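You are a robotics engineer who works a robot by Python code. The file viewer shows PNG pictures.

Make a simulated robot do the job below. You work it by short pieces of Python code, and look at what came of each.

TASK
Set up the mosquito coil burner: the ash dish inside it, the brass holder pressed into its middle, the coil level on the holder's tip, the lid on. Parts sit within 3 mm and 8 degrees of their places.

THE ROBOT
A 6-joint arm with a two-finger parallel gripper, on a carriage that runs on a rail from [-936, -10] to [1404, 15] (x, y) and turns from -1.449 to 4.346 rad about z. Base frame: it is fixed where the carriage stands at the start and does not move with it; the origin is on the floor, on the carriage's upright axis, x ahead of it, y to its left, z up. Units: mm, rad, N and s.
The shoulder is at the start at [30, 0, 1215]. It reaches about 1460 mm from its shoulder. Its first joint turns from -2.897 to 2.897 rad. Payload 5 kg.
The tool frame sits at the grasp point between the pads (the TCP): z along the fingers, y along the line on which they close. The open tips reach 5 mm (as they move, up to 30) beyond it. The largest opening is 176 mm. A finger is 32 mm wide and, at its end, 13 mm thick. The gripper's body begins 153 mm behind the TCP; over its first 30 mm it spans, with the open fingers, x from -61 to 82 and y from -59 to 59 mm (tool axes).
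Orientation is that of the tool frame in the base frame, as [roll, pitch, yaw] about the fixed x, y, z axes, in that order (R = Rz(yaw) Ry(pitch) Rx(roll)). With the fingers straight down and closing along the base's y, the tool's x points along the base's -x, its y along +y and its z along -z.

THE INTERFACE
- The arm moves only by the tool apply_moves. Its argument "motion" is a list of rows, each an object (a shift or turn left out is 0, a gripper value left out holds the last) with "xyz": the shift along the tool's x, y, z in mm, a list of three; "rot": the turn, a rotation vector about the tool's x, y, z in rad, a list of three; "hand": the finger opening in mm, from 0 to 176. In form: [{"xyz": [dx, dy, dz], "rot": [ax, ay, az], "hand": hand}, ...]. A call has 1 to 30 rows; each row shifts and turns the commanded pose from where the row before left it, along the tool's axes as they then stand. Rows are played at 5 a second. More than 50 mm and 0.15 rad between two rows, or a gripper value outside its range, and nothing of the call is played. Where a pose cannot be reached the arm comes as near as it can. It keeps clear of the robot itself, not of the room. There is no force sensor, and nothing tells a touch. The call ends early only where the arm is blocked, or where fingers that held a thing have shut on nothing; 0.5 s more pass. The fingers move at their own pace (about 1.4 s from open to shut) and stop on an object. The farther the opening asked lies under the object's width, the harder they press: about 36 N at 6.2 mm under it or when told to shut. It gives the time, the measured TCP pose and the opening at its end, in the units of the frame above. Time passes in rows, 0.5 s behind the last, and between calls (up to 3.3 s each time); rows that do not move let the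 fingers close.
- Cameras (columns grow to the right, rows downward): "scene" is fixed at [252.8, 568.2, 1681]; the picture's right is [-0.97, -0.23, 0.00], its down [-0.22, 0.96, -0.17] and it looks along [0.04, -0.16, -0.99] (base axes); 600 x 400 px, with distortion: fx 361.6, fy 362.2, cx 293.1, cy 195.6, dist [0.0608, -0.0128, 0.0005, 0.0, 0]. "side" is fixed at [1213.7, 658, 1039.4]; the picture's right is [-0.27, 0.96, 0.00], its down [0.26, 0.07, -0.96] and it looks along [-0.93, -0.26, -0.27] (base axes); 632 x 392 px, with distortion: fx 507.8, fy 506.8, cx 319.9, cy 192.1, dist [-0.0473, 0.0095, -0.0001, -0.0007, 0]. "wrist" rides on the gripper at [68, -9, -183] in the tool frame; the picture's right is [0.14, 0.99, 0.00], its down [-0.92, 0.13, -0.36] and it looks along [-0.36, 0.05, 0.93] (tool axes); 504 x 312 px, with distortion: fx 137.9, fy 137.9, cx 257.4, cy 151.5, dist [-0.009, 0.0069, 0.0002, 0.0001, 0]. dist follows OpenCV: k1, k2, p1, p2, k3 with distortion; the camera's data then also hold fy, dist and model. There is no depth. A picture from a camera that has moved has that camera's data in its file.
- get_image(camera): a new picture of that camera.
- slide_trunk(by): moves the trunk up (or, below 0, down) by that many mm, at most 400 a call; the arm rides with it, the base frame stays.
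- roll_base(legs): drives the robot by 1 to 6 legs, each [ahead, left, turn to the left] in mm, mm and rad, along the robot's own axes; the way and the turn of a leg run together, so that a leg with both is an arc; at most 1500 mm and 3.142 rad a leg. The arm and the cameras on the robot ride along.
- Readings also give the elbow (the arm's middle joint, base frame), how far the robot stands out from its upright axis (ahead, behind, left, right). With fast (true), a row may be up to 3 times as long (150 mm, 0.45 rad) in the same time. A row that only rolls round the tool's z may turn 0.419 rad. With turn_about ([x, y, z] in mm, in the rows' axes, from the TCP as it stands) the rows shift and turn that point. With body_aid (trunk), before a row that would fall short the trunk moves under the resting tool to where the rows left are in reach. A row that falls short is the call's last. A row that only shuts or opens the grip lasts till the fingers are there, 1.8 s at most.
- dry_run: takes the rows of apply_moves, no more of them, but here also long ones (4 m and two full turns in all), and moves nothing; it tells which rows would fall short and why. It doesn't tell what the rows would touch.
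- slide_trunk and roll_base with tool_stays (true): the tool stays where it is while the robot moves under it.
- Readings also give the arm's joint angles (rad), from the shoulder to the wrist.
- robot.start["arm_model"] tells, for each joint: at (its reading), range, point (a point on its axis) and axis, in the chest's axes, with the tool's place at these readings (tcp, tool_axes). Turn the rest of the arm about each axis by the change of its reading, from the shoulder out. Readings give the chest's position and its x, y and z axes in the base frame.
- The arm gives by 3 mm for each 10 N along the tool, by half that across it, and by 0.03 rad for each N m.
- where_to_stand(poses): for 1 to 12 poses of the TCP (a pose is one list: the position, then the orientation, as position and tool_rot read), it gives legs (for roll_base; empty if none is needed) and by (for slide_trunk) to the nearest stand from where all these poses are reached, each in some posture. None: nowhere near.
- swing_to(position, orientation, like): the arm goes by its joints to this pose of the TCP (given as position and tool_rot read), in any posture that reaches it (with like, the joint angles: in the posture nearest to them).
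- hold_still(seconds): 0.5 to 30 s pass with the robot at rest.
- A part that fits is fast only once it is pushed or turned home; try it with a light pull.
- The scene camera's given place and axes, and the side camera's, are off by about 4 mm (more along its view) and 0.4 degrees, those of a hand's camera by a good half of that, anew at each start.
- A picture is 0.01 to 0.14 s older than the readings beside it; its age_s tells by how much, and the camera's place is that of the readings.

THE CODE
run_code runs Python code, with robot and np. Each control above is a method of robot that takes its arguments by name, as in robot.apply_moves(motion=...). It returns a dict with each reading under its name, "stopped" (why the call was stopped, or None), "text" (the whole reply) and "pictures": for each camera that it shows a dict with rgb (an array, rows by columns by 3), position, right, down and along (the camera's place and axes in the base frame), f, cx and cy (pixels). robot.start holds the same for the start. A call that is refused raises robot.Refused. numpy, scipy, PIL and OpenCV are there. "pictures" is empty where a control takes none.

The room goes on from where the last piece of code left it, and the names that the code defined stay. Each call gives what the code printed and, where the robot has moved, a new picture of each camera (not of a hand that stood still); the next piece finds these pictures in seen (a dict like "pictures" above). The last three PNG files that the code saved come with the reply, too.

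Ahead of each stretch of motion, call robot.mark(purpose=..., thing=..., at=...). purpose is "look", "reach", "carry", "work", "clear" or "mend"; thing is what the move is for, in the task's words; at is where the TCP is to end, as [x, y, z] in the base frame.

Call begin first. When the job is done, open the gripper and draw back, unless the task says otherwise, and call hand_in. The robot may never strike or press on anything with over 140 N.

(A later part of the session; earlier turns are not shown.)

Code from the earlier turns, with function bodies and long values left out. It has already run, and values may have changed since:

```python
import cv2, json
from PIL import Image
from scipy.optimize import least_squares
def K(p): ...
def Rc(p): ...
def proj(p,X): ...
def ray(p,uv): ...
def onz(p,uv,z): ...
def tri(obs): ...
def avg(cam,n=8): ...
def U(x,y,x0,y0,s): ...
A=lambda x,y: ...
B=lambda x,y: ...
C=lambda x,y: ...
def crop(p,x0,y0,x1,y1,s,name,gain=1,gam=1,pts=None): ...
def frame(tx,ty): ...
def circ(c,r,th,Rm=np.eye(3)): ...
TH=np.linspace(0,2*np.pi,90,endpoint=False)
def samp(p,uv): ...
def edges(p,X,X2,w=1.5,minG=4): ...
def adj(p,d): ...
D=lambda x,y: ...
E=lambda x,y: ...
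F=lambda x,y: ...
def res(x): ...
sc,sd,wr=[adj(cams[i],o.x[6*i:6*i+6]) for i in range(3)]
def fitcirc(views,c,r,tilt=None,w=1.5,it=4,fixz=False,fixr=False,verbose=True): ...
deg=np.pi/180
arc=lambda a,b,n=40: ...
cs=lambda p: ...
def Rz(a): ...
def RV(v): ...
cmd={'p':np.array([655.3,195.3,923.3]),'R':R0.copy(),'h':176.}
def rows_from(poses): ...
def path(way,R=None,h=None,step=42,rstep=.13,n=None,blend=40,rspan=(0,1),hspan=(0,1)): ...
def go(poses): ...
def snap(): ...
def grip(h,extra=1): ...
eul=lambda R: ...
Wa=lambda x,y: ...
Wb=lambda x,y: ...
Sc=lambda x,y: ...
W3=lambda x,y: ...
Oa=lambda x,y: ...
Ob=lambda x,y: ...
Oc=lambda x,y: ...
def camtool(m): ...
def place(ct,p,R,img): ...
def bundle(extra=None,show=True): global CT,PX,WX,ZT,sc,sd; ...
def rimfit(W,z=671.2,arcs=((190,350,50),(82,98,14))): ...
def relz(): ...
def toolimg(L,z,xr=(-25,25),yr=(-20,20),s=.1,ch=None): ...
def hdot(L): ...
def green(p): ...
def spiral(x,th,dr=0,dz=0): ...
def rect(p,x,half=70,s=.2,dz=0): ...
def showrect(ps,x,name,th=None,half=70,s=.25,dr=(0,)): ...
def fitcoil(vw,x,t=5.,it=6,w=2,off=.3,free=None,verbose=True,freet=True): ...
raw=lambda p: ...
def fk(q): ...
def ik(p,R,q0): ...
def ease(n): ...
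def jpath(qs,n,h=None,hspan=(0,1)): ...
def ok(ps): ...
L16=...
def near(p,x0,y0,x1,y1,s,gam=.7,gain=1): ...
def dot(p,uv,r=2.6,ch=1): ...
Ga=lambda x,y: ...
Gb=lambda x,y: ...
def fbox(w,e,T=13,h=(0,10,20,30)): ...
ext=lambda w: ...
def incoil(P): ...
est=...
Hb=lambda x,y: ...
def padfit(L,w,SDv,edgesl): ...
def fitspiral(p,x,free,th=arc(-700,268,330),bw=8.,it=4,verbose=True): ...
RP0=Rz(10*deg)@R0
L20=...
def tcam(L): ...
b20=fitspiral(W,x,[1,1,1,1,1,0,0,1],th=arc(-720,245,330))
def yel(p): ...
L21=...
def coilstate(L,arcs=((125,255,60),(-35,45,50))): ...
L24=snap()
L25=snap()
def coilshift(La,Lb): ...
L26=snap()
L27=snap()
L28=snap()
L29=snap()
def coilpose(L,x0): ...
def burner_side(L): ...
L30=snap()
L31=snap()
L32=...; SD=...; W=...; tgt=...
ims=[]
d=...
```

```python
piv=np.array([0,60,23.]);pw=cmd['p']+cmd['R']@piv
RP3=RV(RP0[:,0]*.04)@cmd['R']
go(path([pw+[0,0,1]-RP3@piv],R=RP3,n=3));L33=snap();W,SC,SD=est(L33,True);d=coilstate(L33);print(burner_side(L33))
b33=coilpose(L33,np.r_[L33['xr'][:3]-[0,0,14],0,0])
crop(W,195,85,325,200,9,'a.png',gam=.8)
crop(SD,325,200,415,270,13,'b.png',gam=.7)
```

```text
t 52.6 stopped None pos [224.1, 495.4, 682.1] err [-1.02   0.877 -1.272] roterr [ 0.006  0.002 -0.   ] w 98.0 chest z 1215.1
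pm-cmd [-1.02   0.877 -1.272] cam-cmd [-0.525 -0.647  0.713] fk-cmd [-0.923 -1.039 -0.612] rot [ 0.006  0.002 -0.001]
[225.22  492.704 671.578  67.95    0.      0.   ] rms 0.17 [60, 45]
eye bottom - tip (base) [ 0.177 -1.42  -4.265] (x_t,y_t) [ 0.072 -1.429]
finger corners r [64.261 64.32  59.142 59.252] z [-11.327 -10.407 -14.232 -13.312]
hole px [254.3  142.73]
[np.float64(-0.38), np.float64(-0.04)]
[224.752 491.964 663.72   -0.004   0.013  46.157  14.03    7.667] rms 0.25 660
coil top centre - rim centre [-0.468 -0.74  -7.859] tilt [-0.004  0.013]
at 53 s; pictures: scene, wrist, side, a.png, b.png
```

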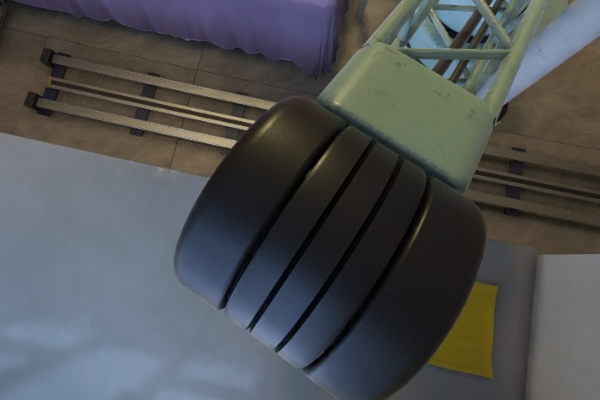

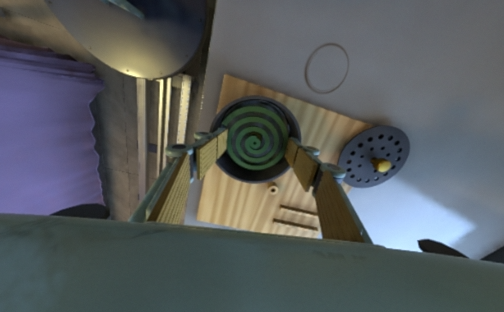

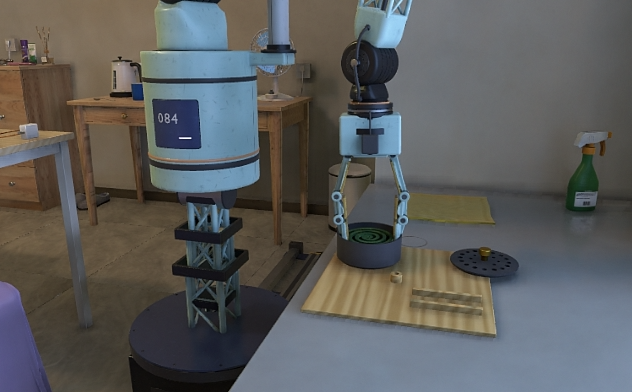

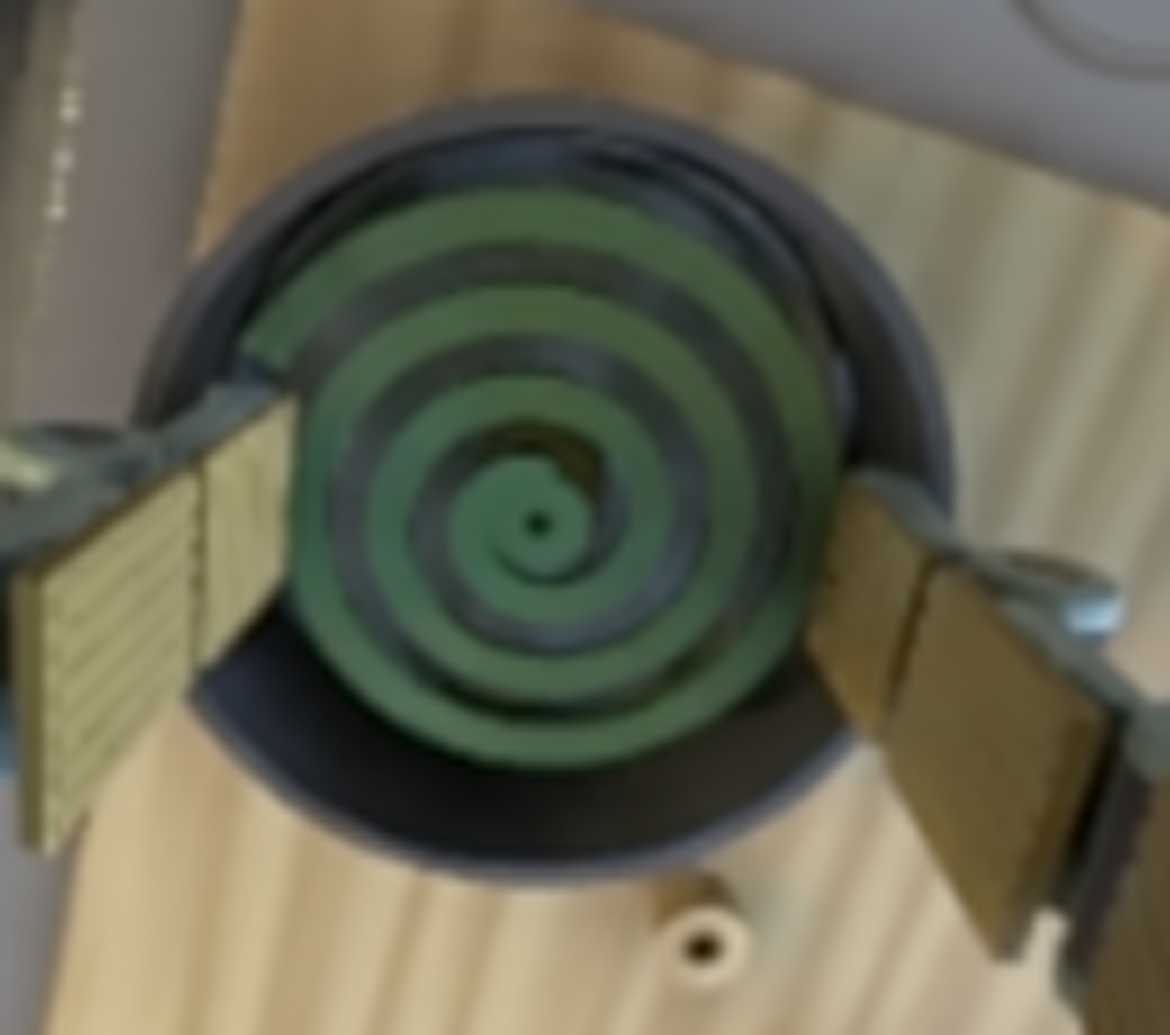

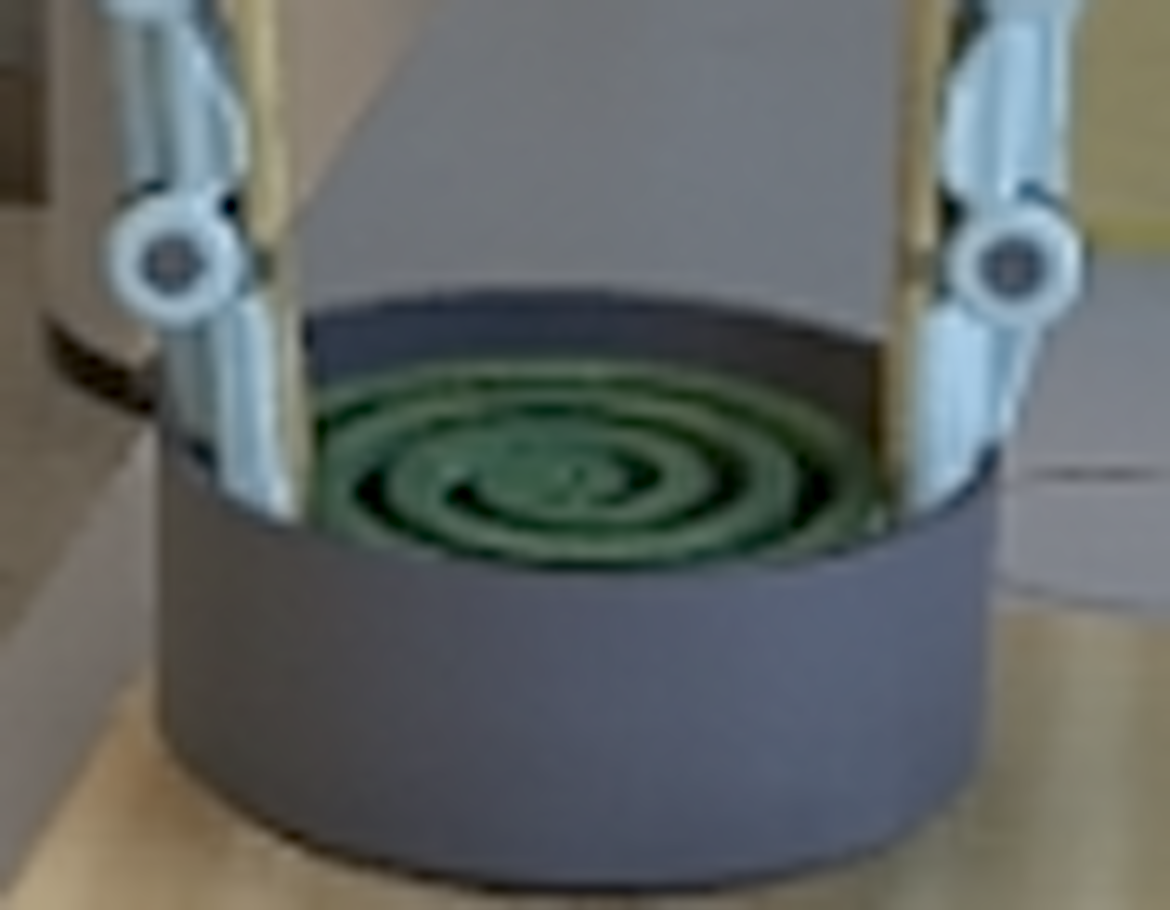

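```python
tgt=cmd['p']+RP0@[0,.3,0]
go([(tgt,cmd['R'],104),(tgt,cmd['R'],None)]);L34=snap();W,SC,SD=est(L34,True);d=coilstate(L34);print(burner_side(L34))
b34=coilpose(L34,np.r_[L34['xr'][:3]-[0,0,14],0,0])
crop(W,195,85,325,200,9,'a.png',gam=.8)
crop(SD,325,200,415,270,13,'b.png',gam=.7)
```

```text
t 53.4 stopped None pos [223.6, 494.8, 683.6] err [-1.468 -0.019  0.228] roterr [-0.002  0.001 -0.001] w 104.0 chest z 1215.0
pm-cmd [-1.468 -0.019  0.228] cam-cmd [-1.259 -1.085  0.094] fk-cmd [-1.495 -1.16  -1.037] rot [-0.     0.    -0.001]
[224.806 491.71  671.866  67.95    0.      0.   ] rms 0.17 [60, 45]
eye bottom - tip (base) [ 0.004 -0.975 -4.086] (x_t,y_t) [ 0.165 -0.961]
finger corners r [64.761 64.778 58.711 58.763] z [-11.608 -10.655 -13.683 -12.729]
hole px [254.132 141.168]
[np.float64(-0.36), np.float64(-0.04)]
[224.365 491.053 655.91    0.001  -0.039  46.157  14.03    7.584] rms 0.2 660
coil top centre - rim centre [ -0.441  -0.657 -15.956] tilt [ 0.001 -0.039]
at 53 s; pictures: scene, wrist, side, a.png, b.png
```

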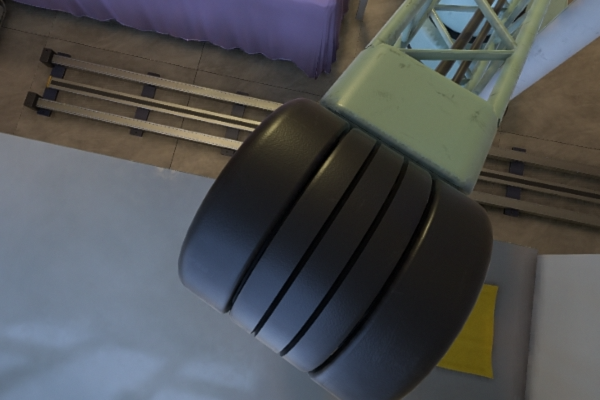

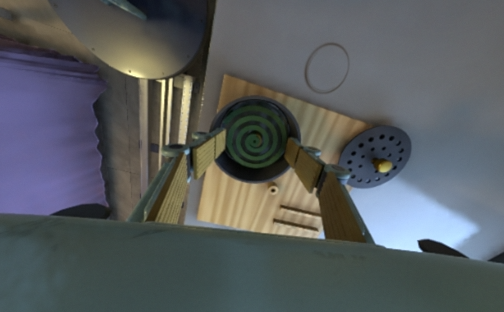

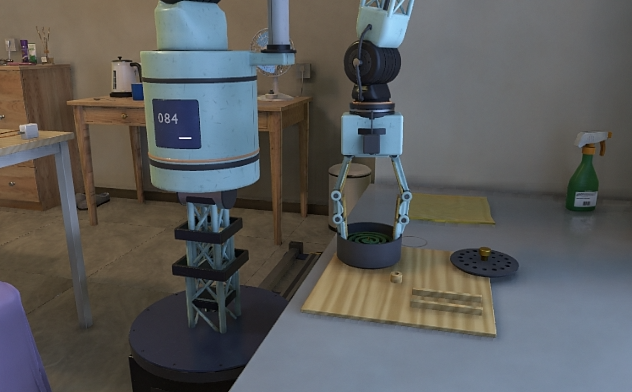

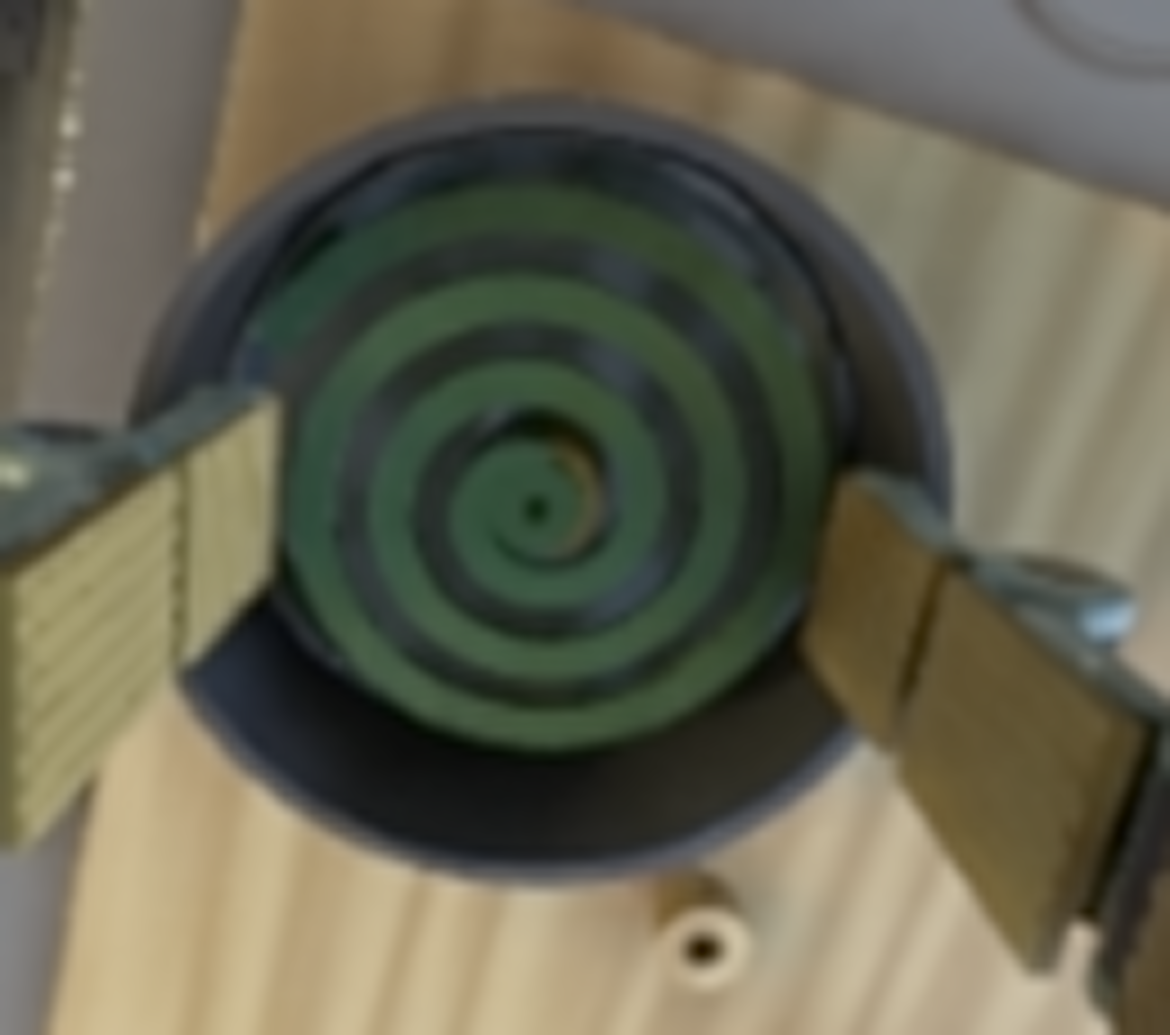

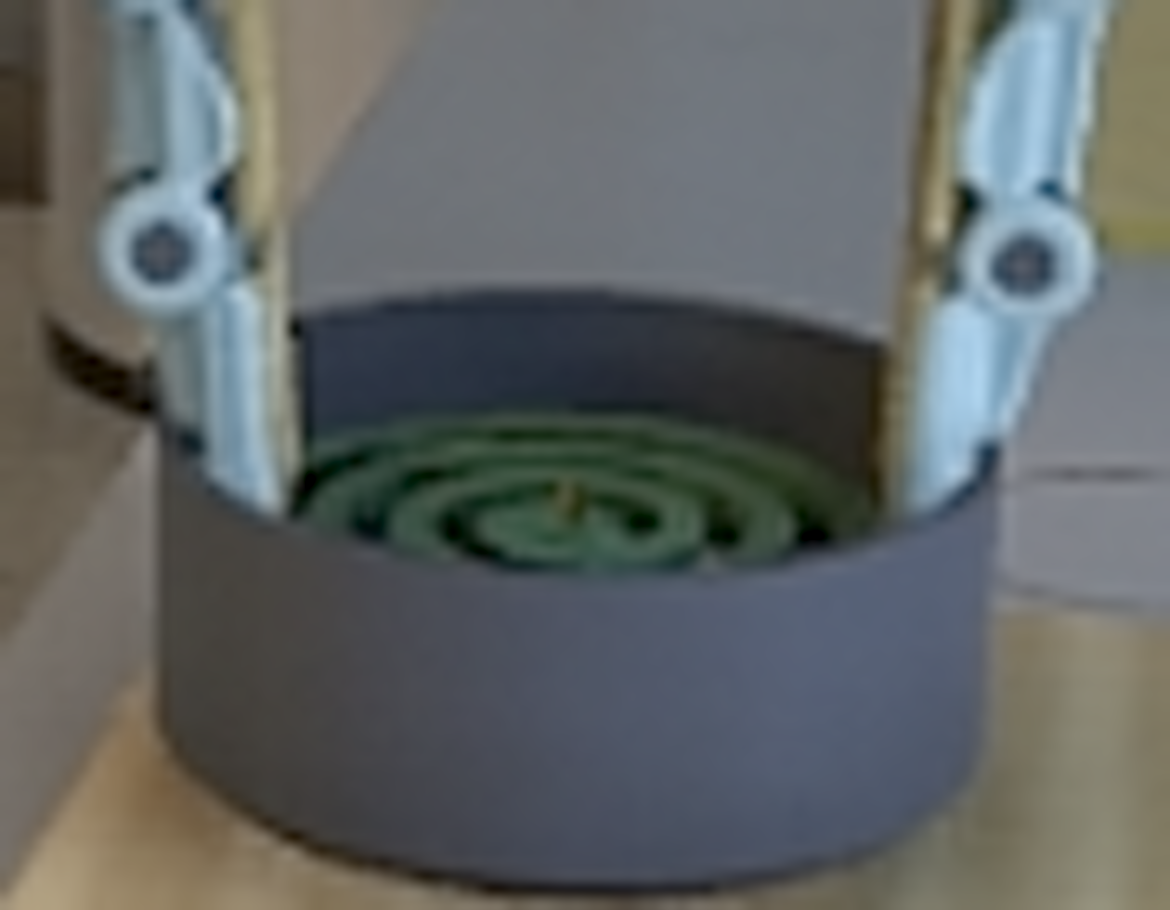

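```python
KN=np.array([201.2,728.4,648.7])
pk=np.array([KN[0],KN[1],692.])
c0=dict(cmd)
pre=[(c0['p']+[0,0,3],c0['R'],96),(c0['p']+[0,0,13],c0['R'],92)]
cmd['p']=pre[-1][0];cmd['h']=92
ps=path([[225,494.8,728],[KN[0],KN[1],728],pk],R=RP0,h=50,blend=30,n=11,rspan=(0,.13),hspan=(.05,.8));cmd.update(c0)
ps=pre+ps
for P,Q,h in ps:print(P,h)
if ok(ps):
    robot.mark(purpose='reach',thing='lid',at=[KN[0],KN[1],660])
    go(ps);L35=snap();W,SC,SD=est(L35);print(burner_side(L35))
    xk=fitcirc([(yel(W),arc(-100,100))],KN,11.5,fixz=True)
    xl=fitcirc([(W,arc(125,255,60)),(W,arc(-20,30,30))],[KN[0],KN[1],623.5],68,fixr=True,w=2,it=6)
    xr=fitcirc([(W,arc(190,350,60))],[224.3,492.8,671.2],67.95,fixr=True,fixz=True,w=2,it=6);L35['xr']=xr
    b35=coilpose(L35,np.r_[xr[:3]-[0,0,17.5],0,0])
    crop(W,60,60,320,200,5,'a.png',gam=.8,pts=[proj(W,circ(xl[:3],68,TH)),proj(W,circ(xk[:3],xk[3],TH[::3])),proj(W,circ(xr[:3],68,TH))])
    lv=np.r_[224.5,492.1,653.2,0,0,b20[5:7]]
    crop(SD,330,215,410,260,15,'b.png',gam=.6,pts=[proj(SD,spiral(lv,arc(-700,253,200)))])
```

```text
[225.068 494.819 686.372] 96
[225.068 494.819 696.372] 92
[225.048 494.813 705.622] 92
[224.273 502.02  723.898] 92
[221.153 532.559 728.   ] 82.72736392134512
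[217.849 564.983 728.   ] 76.34377885437448
[214.546 597.407 728.   ] 69.96019378740382
[211.243 629.831 728.   ] 63.576608720433185
[207.939 662.255 728.   ] 57.19302365346254
[204.636 694.678 728.   ] 50
[201.632 724.163 720.962] 50
[201.2  728.4  701.12] 50
[201.2 728.4 692. ] 50
every row is in reach 32.6 0.02
t 56.5 stopped None pos [200.9, 728.7, 692.6] err [-0.3  0.3  0.6] roterr [-0.004  0.004 -0.004] w 49.7 chest z 1215.1
pm-cmd [-0.3  0.3  0.6] cam-cmd [0.222 0.045 0.381] fk-cmd [-0.888 -0.544 -0.756] rot [-0.003  0.004 -0.004]
[np.float64(-0.36), np.float64(-0.04)]
[201.319 728.331 648.7    11.715   0.      0.   ] rms 0.08 [40]
[201.065 728.163 624.158  68.      0.      0.   ] rms 0.17 [57, 30]
[225.2   492.024 671.2    67.95    0.      0.   ] rms 0.16 [59]
[224.685 493.505 655.645   0.012  -0.003  46.157  14.03    7.728] rms 0.3 631
coil top centre - rim centre [ -0.515   1.481 -15.555] tilt [ 0.012 -0.003]
at 57 s; pictures: scene, wrist, side, a.png, b.png
```

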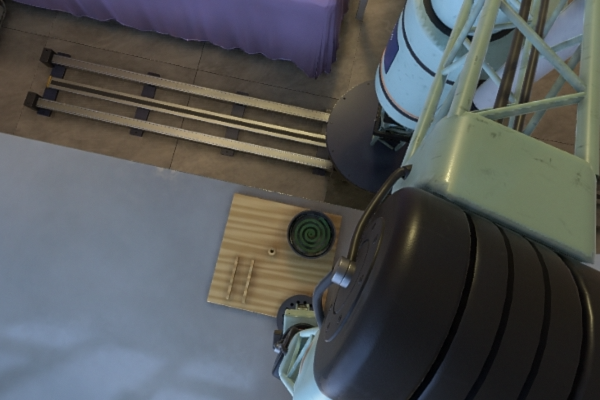

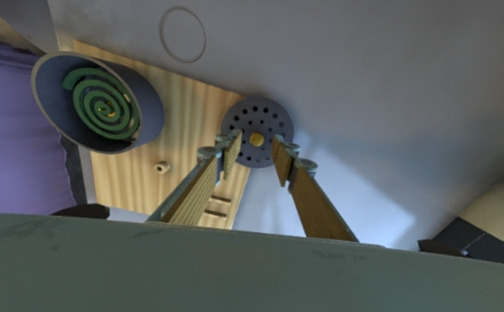

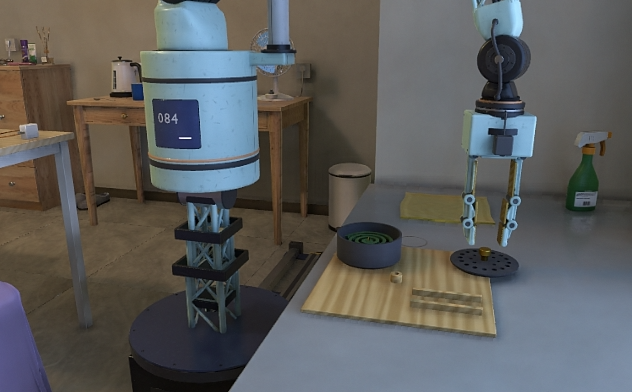

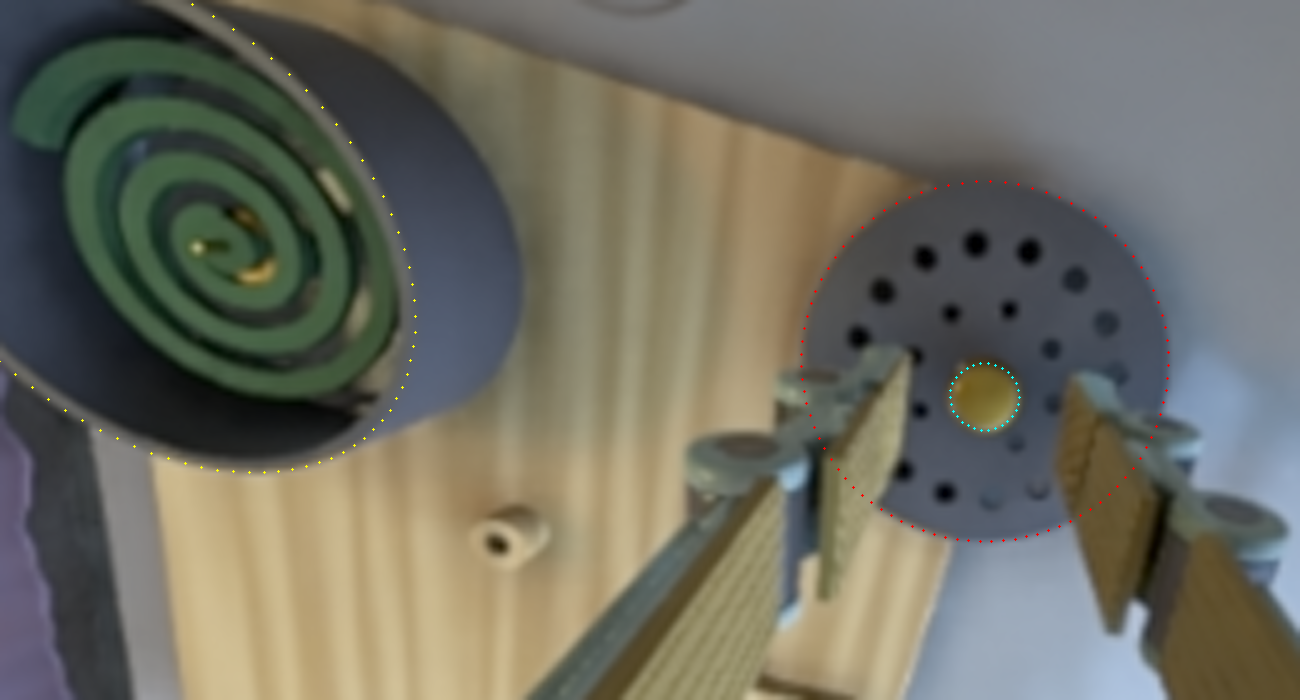

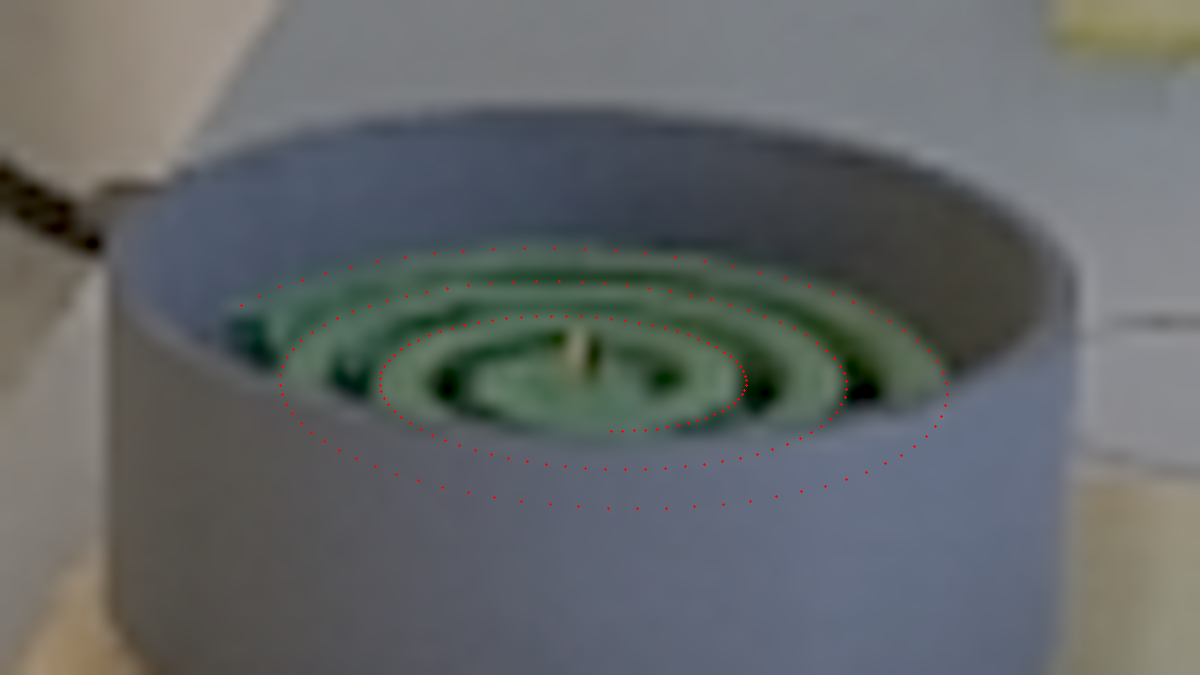

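```python
robot.mark(purpose='reach',thing='lid',at=[201.3,728.2,660])
r=go(path([[201.3,728.2,660]],h=38,n=5,hspan=(.2,.9)))
L36=snap();W,SC,SD=est(L36)
xk=fitcirc([(yel(W),arc(-100,100))],KN,11.5,fixz=True)
if abs(r['position'][2]-660)<2.5 and np.hypot(*(xk[:2]-L36['T'][0][:2]))<2:
    grip(15,0)
L37=snap();W,SC,SD=est(L37,True);p,R=L37['T']
xl=fitcirc([(W,arc(115,265,60)),(W,arc(0,20,12))],[KN[0],KN[1],624],68,fixr=True,w=2,it=6);LT=R.T@(xl[:3]-p);print('lid in tool',LT)
crop(W,195,85,325,200,9,'a.png',gam=.8,pts=[proj(W,circ(xl[:3],68,TH))])
crop(SD,440,220,530,290,13,'b.png',gam=.7,pts=[proj(SD,circ(xl[:3],68,TH))])
```

```text
t 58.1 stopped None pos [201.0, 727.5, 659.0] err [-0.3 -0.7 -1. ] roterr [ 0.003  0.006 -0.004] w 37.7 chest z 1215.1
pm-cmd [-0.3 -0.7 -1. ] cam-cmd [1.028 0.764 1.182] fk-cmd [-0.017  0.391 -0.131] rot [ 0.003  0.006 -0.005]
[201.21  728.062 648.7    11.921   0.      0.   ] rms 0.1 [40]
t 58.9 stopped None pos [200.9, 727.7, 658.6] err [-0.4 -0.5 -1.4] roterr [ 0.006 -0.002 -0.005] w 23.8 chest z 1215.0
pm-cmd [-0.4 -0.5 -1.4] cam-cmd [-0.161  0.222 -0.691] fk-cmd [ 0.263  1.071 -0.405] rot [ 0.006 -0.001 -0.005]
[200.581 727.868 623.46   68.      0.      0.   ] rms 0.15 [53, 12]
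lid in tool [ 0.552 -0.331 35.492]
at 59 s; pictures: scene, wrist, side, a.png, b.png
```

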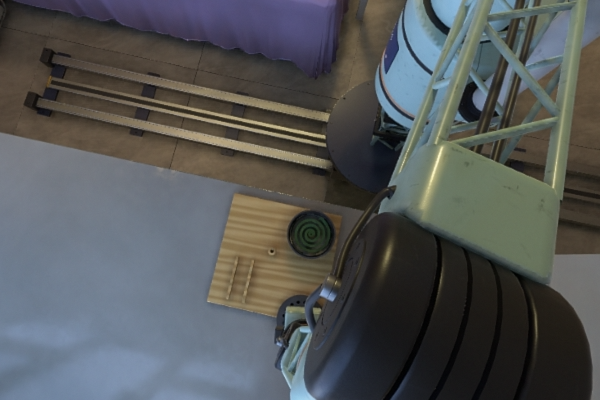

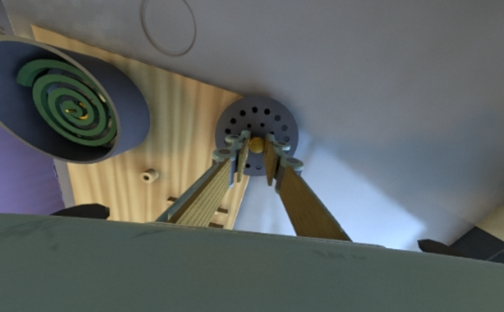

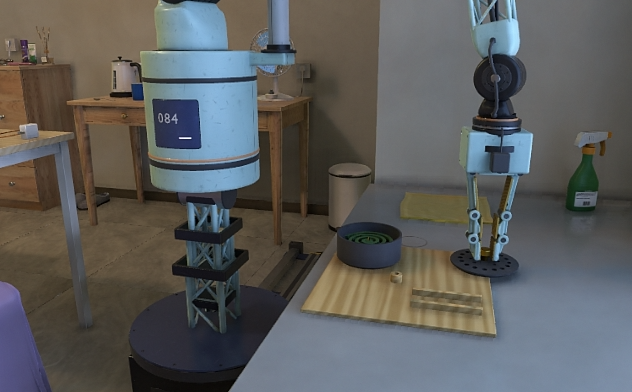

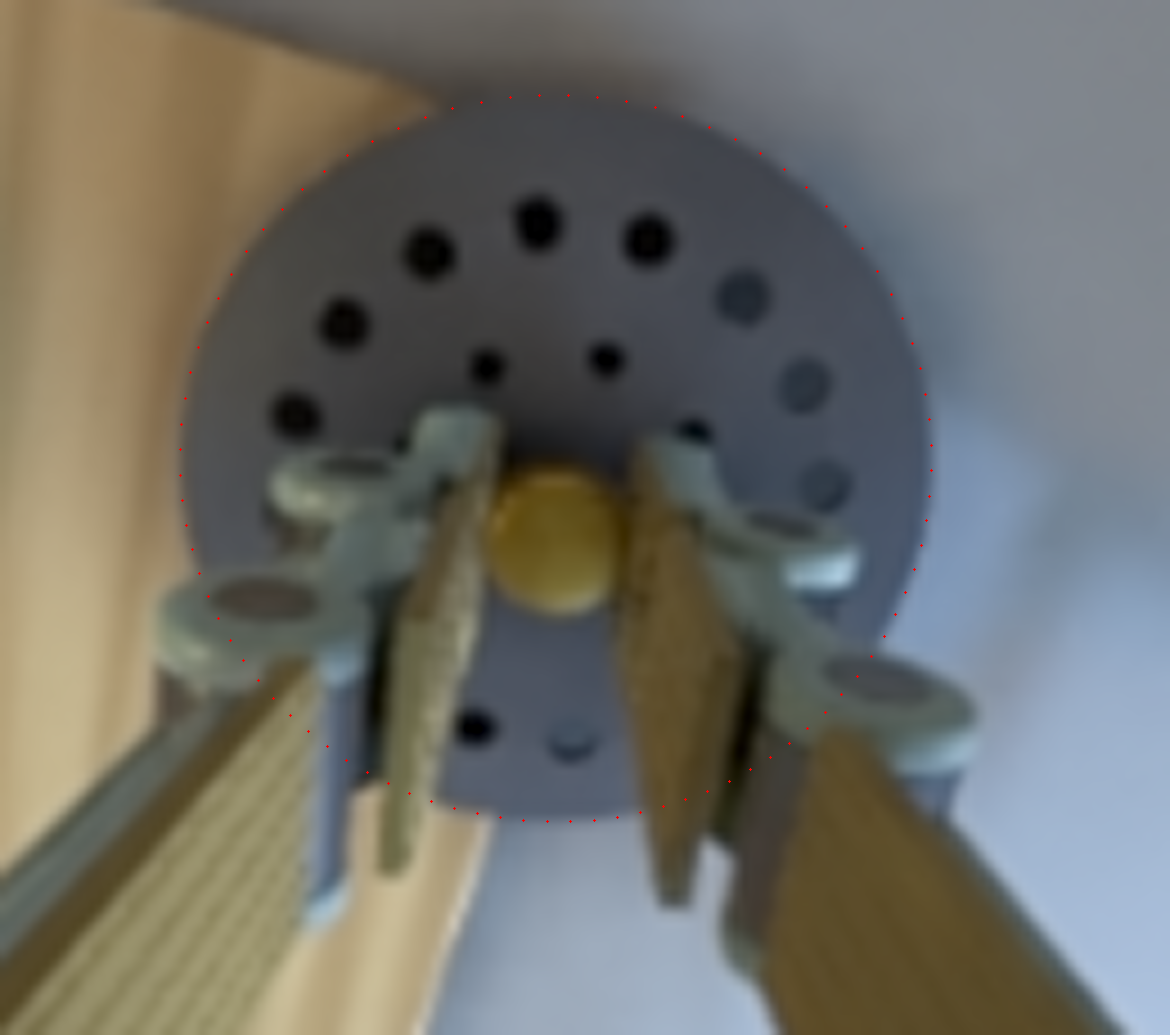

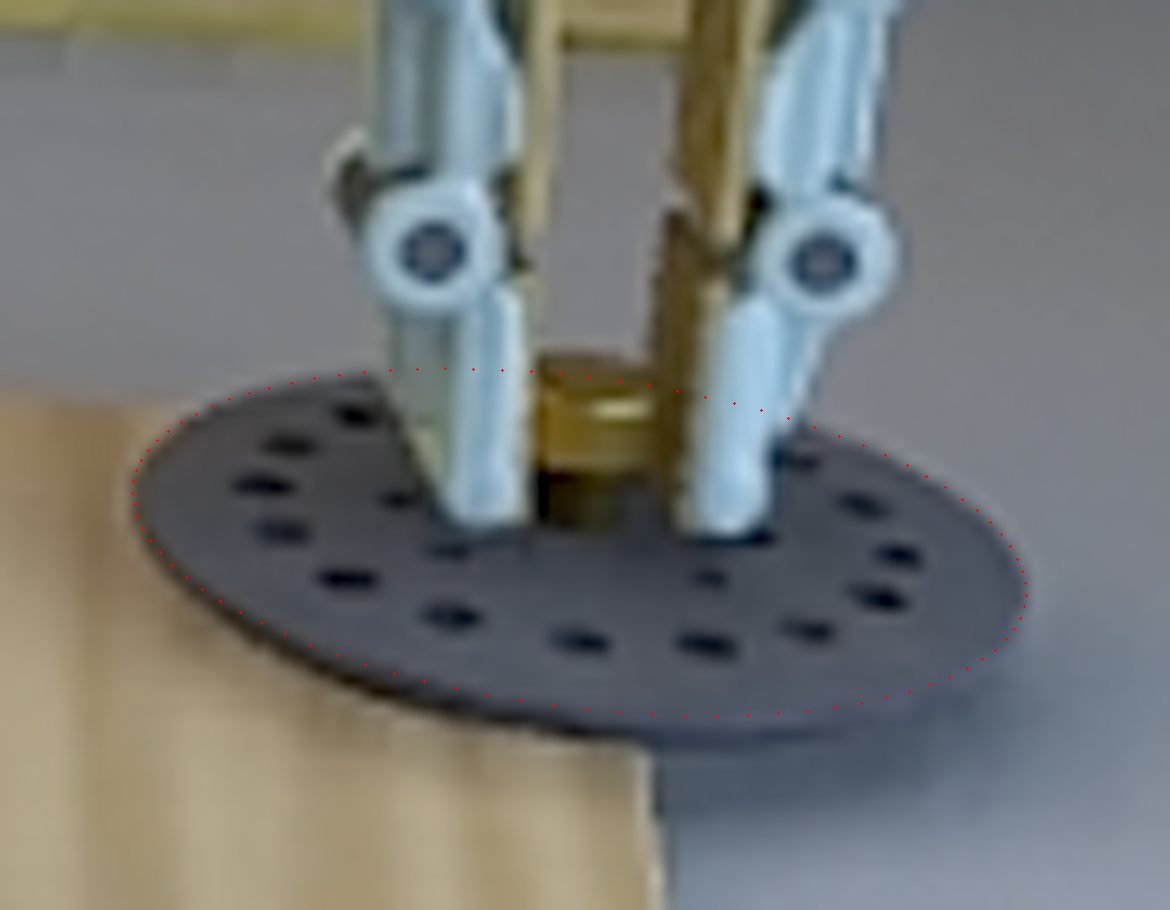

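```python
BC=np.array([224.8,492.4,671.2])
pl=BC+[0,0,15.5]-RP0@LT+[.5,0,0];print(pl)
ps=path([[201.3,728.2,745],[pl[0],pl[1],745],pl],blend=40,n=14)
if ok(ps):
    robot.mark(purpose='carry',thing='lid',at=[pl[0],pl[1],709.7])
    go(ps);L38=snap();W,SC,SD=est(L38);p,R=L38['T']
    xl=fitcirc([(SD,arc(95,160)),(SD,arc(220,285))],p+R@LT,68,tilt=[0,0],fixr=True,fixz=True)
    print('lid pred',p+R@LT)
    xr=fitcirc([(W,arc(140,240,60))],BC,67.95,fixr=True,fixz=True,w=1.2)
    for L in(L37,L38):print([dot(L['W'],U(x,y,195,85,9),4.2).round(2) for x,y in((538,222),(296,416),(345,323),(649,240))])
    crop(W,195,85,325,200,9,'a.png',gam=.7,pts=[proj(W,circ(p+R@LT,68,TH)),proj(W,circ(BC,68,TH))])
    crop(SD,325,200,415,270,13,'b.png',gam=.6,pts=[proj(SD,circ(p+R@LT,68,TH)),proj(SD,circ(BC,68,TH))])
```

```text
[225.786 492.822 722.192]
every row is in reach 28.9 0.0
t 62.2 stopped None pos [226.1, 493.3, 721.8] err [ 0.314  0.478 -0.392] roterr [-0.001  0.002 -0.005] w 23.8 chest z 1215.1
pm-cmd [ 0.314  0.478 -0.392] cam-cmd [-1.173  1.157  0.792] fk-cmd [-1.273  0.696 -0.7  ] rot [ 0.     0.003 -0.005]
[223.776 492.598 686.835  68.     -0.009   0.008] rms 0.1 [40, 40]
lid pred [224.903 492.949 686.835]
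[224.165 493.25  671.2    67.95    0.      0.   ] rms 0.4 [59]
[array([254.3 , 109.41]), array([227.7 , 130.77]), array([232.93, 120.69]), array([266.61, 111.23])]
[array([254.39, 109.43]), array([227.58, 131.13]), array([232.91, 120.7 ]), array([267.07, 110.34])]
at 62 s; pictures: scene, wrist, side, a.png, b.png
```

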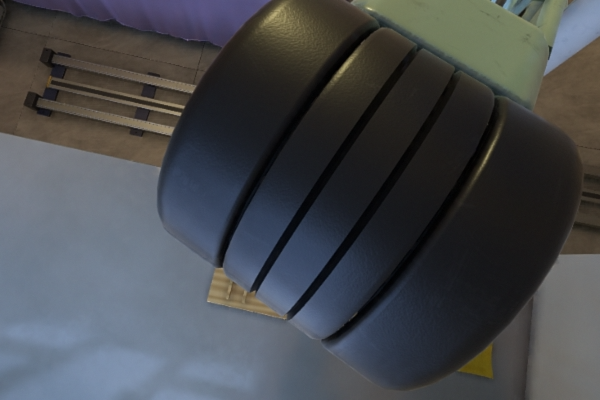

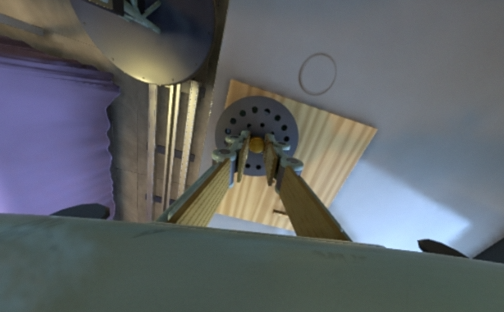

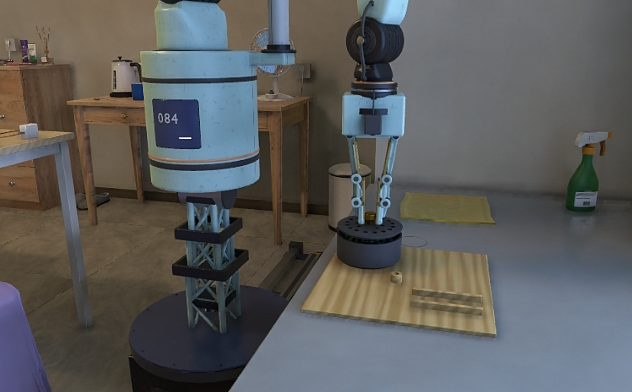

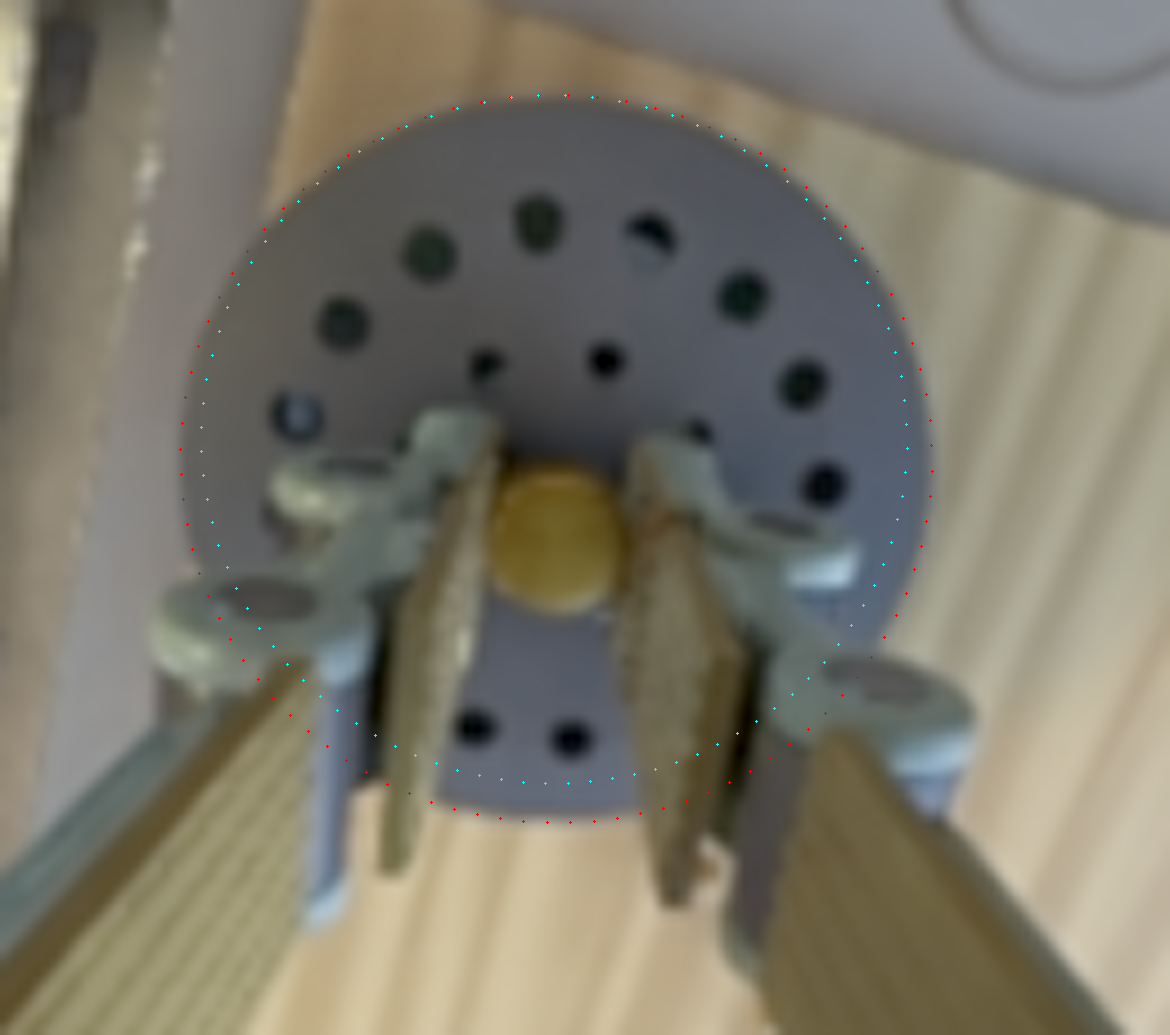

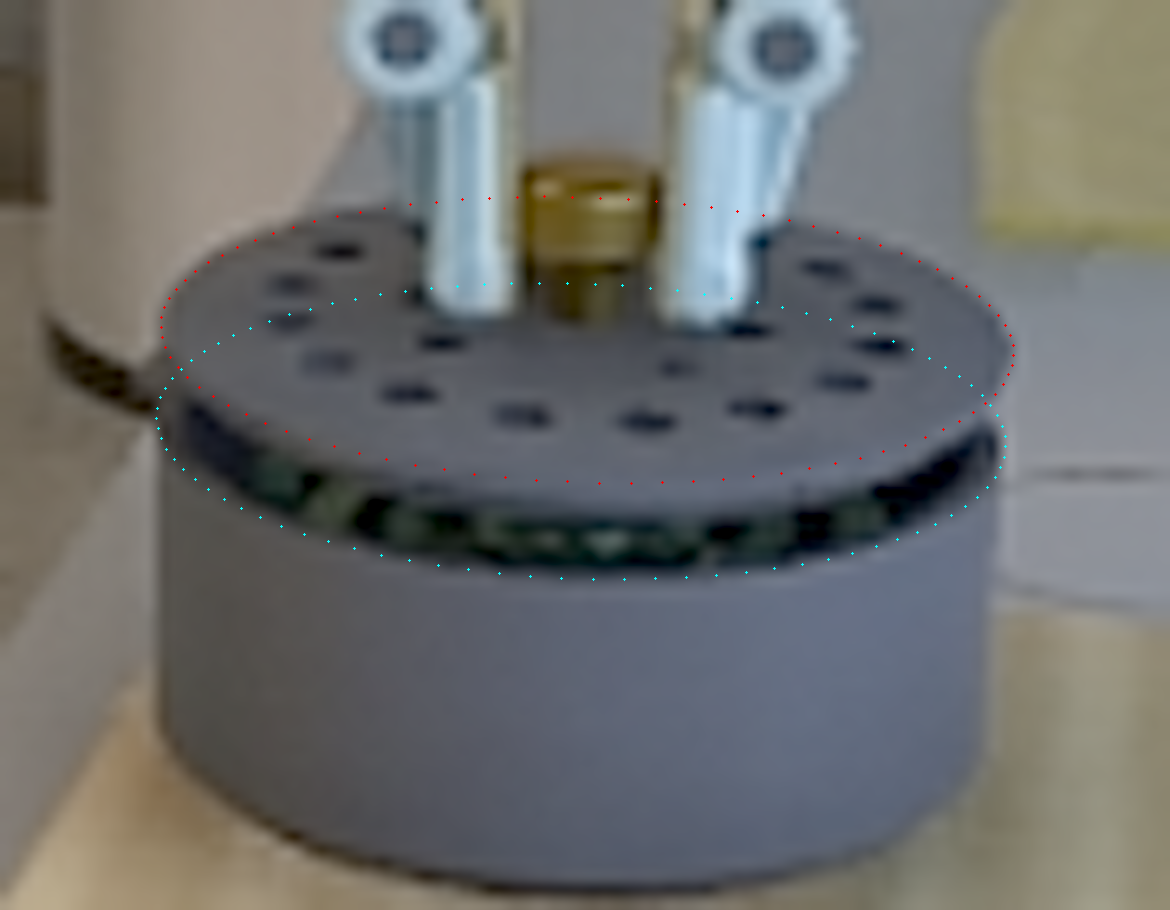

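```python
ringc=onz(sc,A(934,556),606.5)[0]
def refs(L):
    W=L['W'];th=TH
    # dark ring line: fit by minimum brightness
    c=ringc.copy();rr=36.
    for it in range(4):
        s=np.arange(-5,5.01,.2);P=np.array([circ(c,rr+d,th) for d in s]);v=samp(W,proj(W,P.reshape(-1,3)).reshape(len(s),len(th),2))[...,2]
        Q=P[v.argmin(0),np.arange(len(th))]
        o=least_squares(lambda a:np.hypot(Q[:,0]-a[0],Q[:,1]-a[1])-a[2],[c[0],c[1],rr],loss='soft_l1',f_scale=.4);c[:2]=o.x[:2];rr=o.x[2]
    st=onz(W,dot(W,proj(W,[323.7,564,630])[0],3.0),630)[0]
    return c[:2],rr,st[:2]
for L in(L20,L21,L24,L34):
    c,rr,st=refs(L);print(c-L['xr'][:2],round(rr,2),st-L['xr'][:2],L['xr'][2])
c,rr,st=refs(L38);p,R=L38['T'];lc=(p+R@LT)[:2];print('lid',c-lc,round(rr,2),st-lc)
```

```text
[-136.711   79.46 ] 34.36 [99.162 70.338] 670.7774767185335
[-136.864   79.385] 34.41 [98.342 70.333] 671.043944119854
[-136.465   79.358] 34.33 [99.178 70.457] 670.651720369237
[-137.006   79.347] 34.46 [99.427 70.625] 671.8655219622068
lid [-136.024   78.313] 34.25 [98.516 64.45 ]
at 62 s; pictures: none, as the robot has not moved
```

```python
t1=cmd['p']+[.2,-.9,0];t1[2]=717.5;t2=t1.copy();t2[2]=708
go(path([t1,t2],n=5,blend=1));L39=snap();W,SC,SD=est(L39,True);p,R=L39['T']
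c,rr,st=refs(L39);lc=(p+R@LT);print('lid',c-lc[:2],round(rr,2),lc)
def lidside(L,z0=674.2):
    SDv=L['SD'];x=np.array([224.8,492,z0,0,0])
    for it in range(4):
        th=np.r_[arc(100,155),arc(225,270)];Rm=frame(*x[3:]);e,n,okk=edges(SDv,circ(x[:3],68,th,Rm),circ(x[:3],68,th+.01,Rm),1.5)
        f=lambda y:((proj(SDv,circ([224.8,y[0],y[1]],68,th[okk],frame(y[2],0)))-e[okk])*n[okk]).sum(1)
        x[1:4]=least_squares(f,x[1:4],loss='soft_l1',f_scale=.2,x_scale='jac').x
    print('lid by side camera',x[1:4]);return x
lidside(L38,686.8);lidside(L39)
crop(SD,325,200,415,270,13,'b.png',gam=.6)
```

```text
t 63.3 stopped None pos [226.1, 491.6, 708.6] err [ 0.114 -0.322  0.6  ] roterr [ 0.001  0.004 -0.005] w 23.8 chest z 1215.1
pm-cmd [ 0.114 -0.322  0.6  ] cam-cmd [-0.082  0.85   1.679] fk-cmd [0.053 0.615 1.018] rot [ 0.002  0.004 -0.005]
lid [-136.889   79.758] 34.37 [225.384 491.825 673.649]
lid by side camera [492.644 687.524  -0.008]
lid by side camera [490.605 673.726   0.005]
at 63 s; pictures: scene, wrist, side, b.png
```

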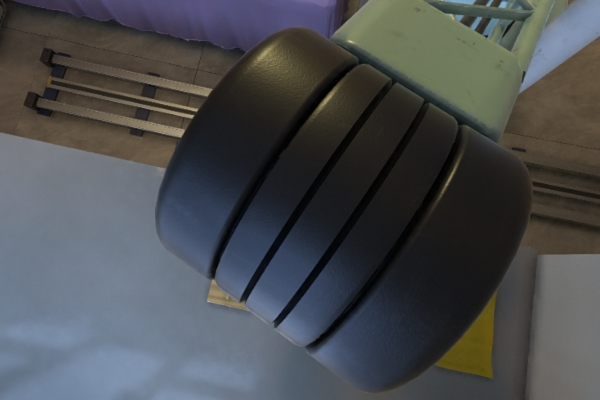

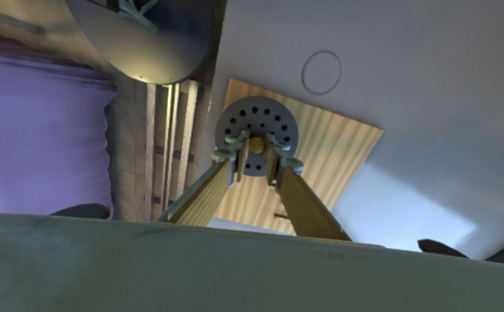

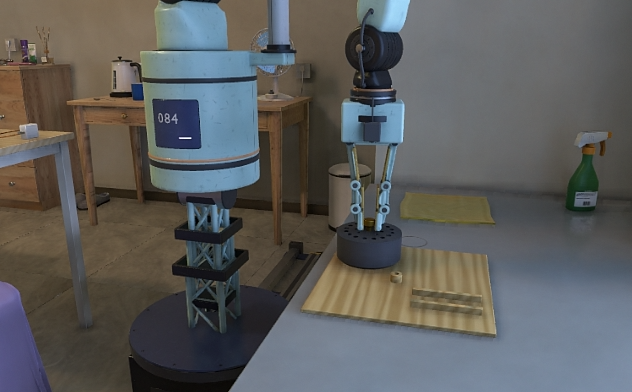

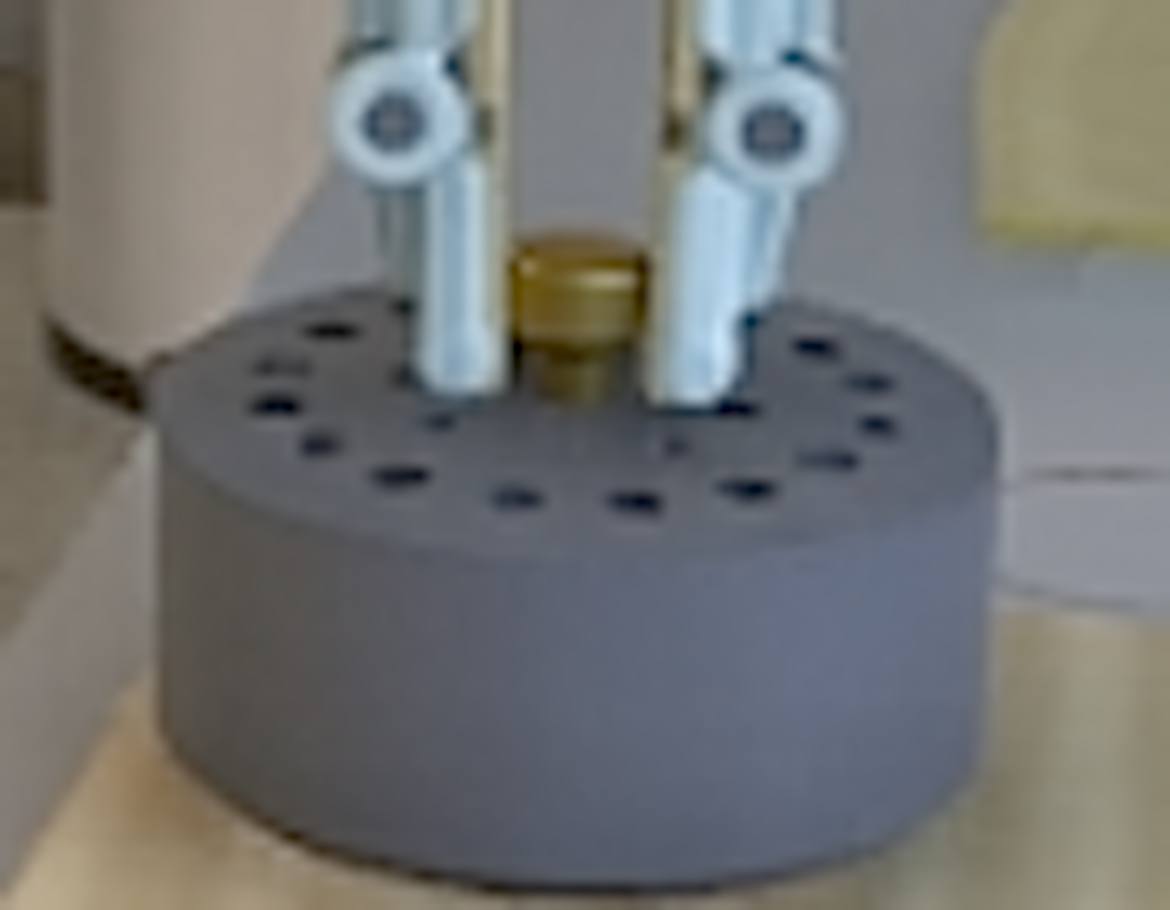

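```python
robot.mark(purpose='work',thing='lid',at=[cmd['p'][0],cmd['p'][1],709])
t=cmd['p'].copy();t[2]=703.5
go(path([t],n=2));L40=snap();W,SC,SD=est(L40,True);p,R=L40['T']
lidside(L40);print(burner_side(L40))
for L in(L39,L40):print([dot(L['W'],U(x,y,195,85,9),4.2).round(2) for x,y in((538,222),(345,323),(572,740))])
crop(SD,325,200,415,270,13,'b.png',gam=.6)
```

```text
t 63.9 stopped None pos [226.1, 491.6, 708.6] err [ 0.114 -0.322  5.1  ] roterr [ 0.001  0.002 -0.005] w 23.8 chest z 1215.3
pm-cmd [ 0.114 -0.322  5.1  ] cam-cmd [0.021 0.889 6.255] fk-cmd [-0.2   -0.374  4.459] rot [ 0.002  0.003 -0.005]
lid by side camera [490.585 673.764   0.005]
[np.float64(-0.34), np.float64(-0.04)]
[array([254.37, 109.42]), array([232.81, 120.54]), array([258.12, 166.63])]
[array([254.37, 109.41]), array([232.81, 120.54]), array([258.13, 166.65])]
at 64 s; pictures: scene, wrist, side, b.png
```

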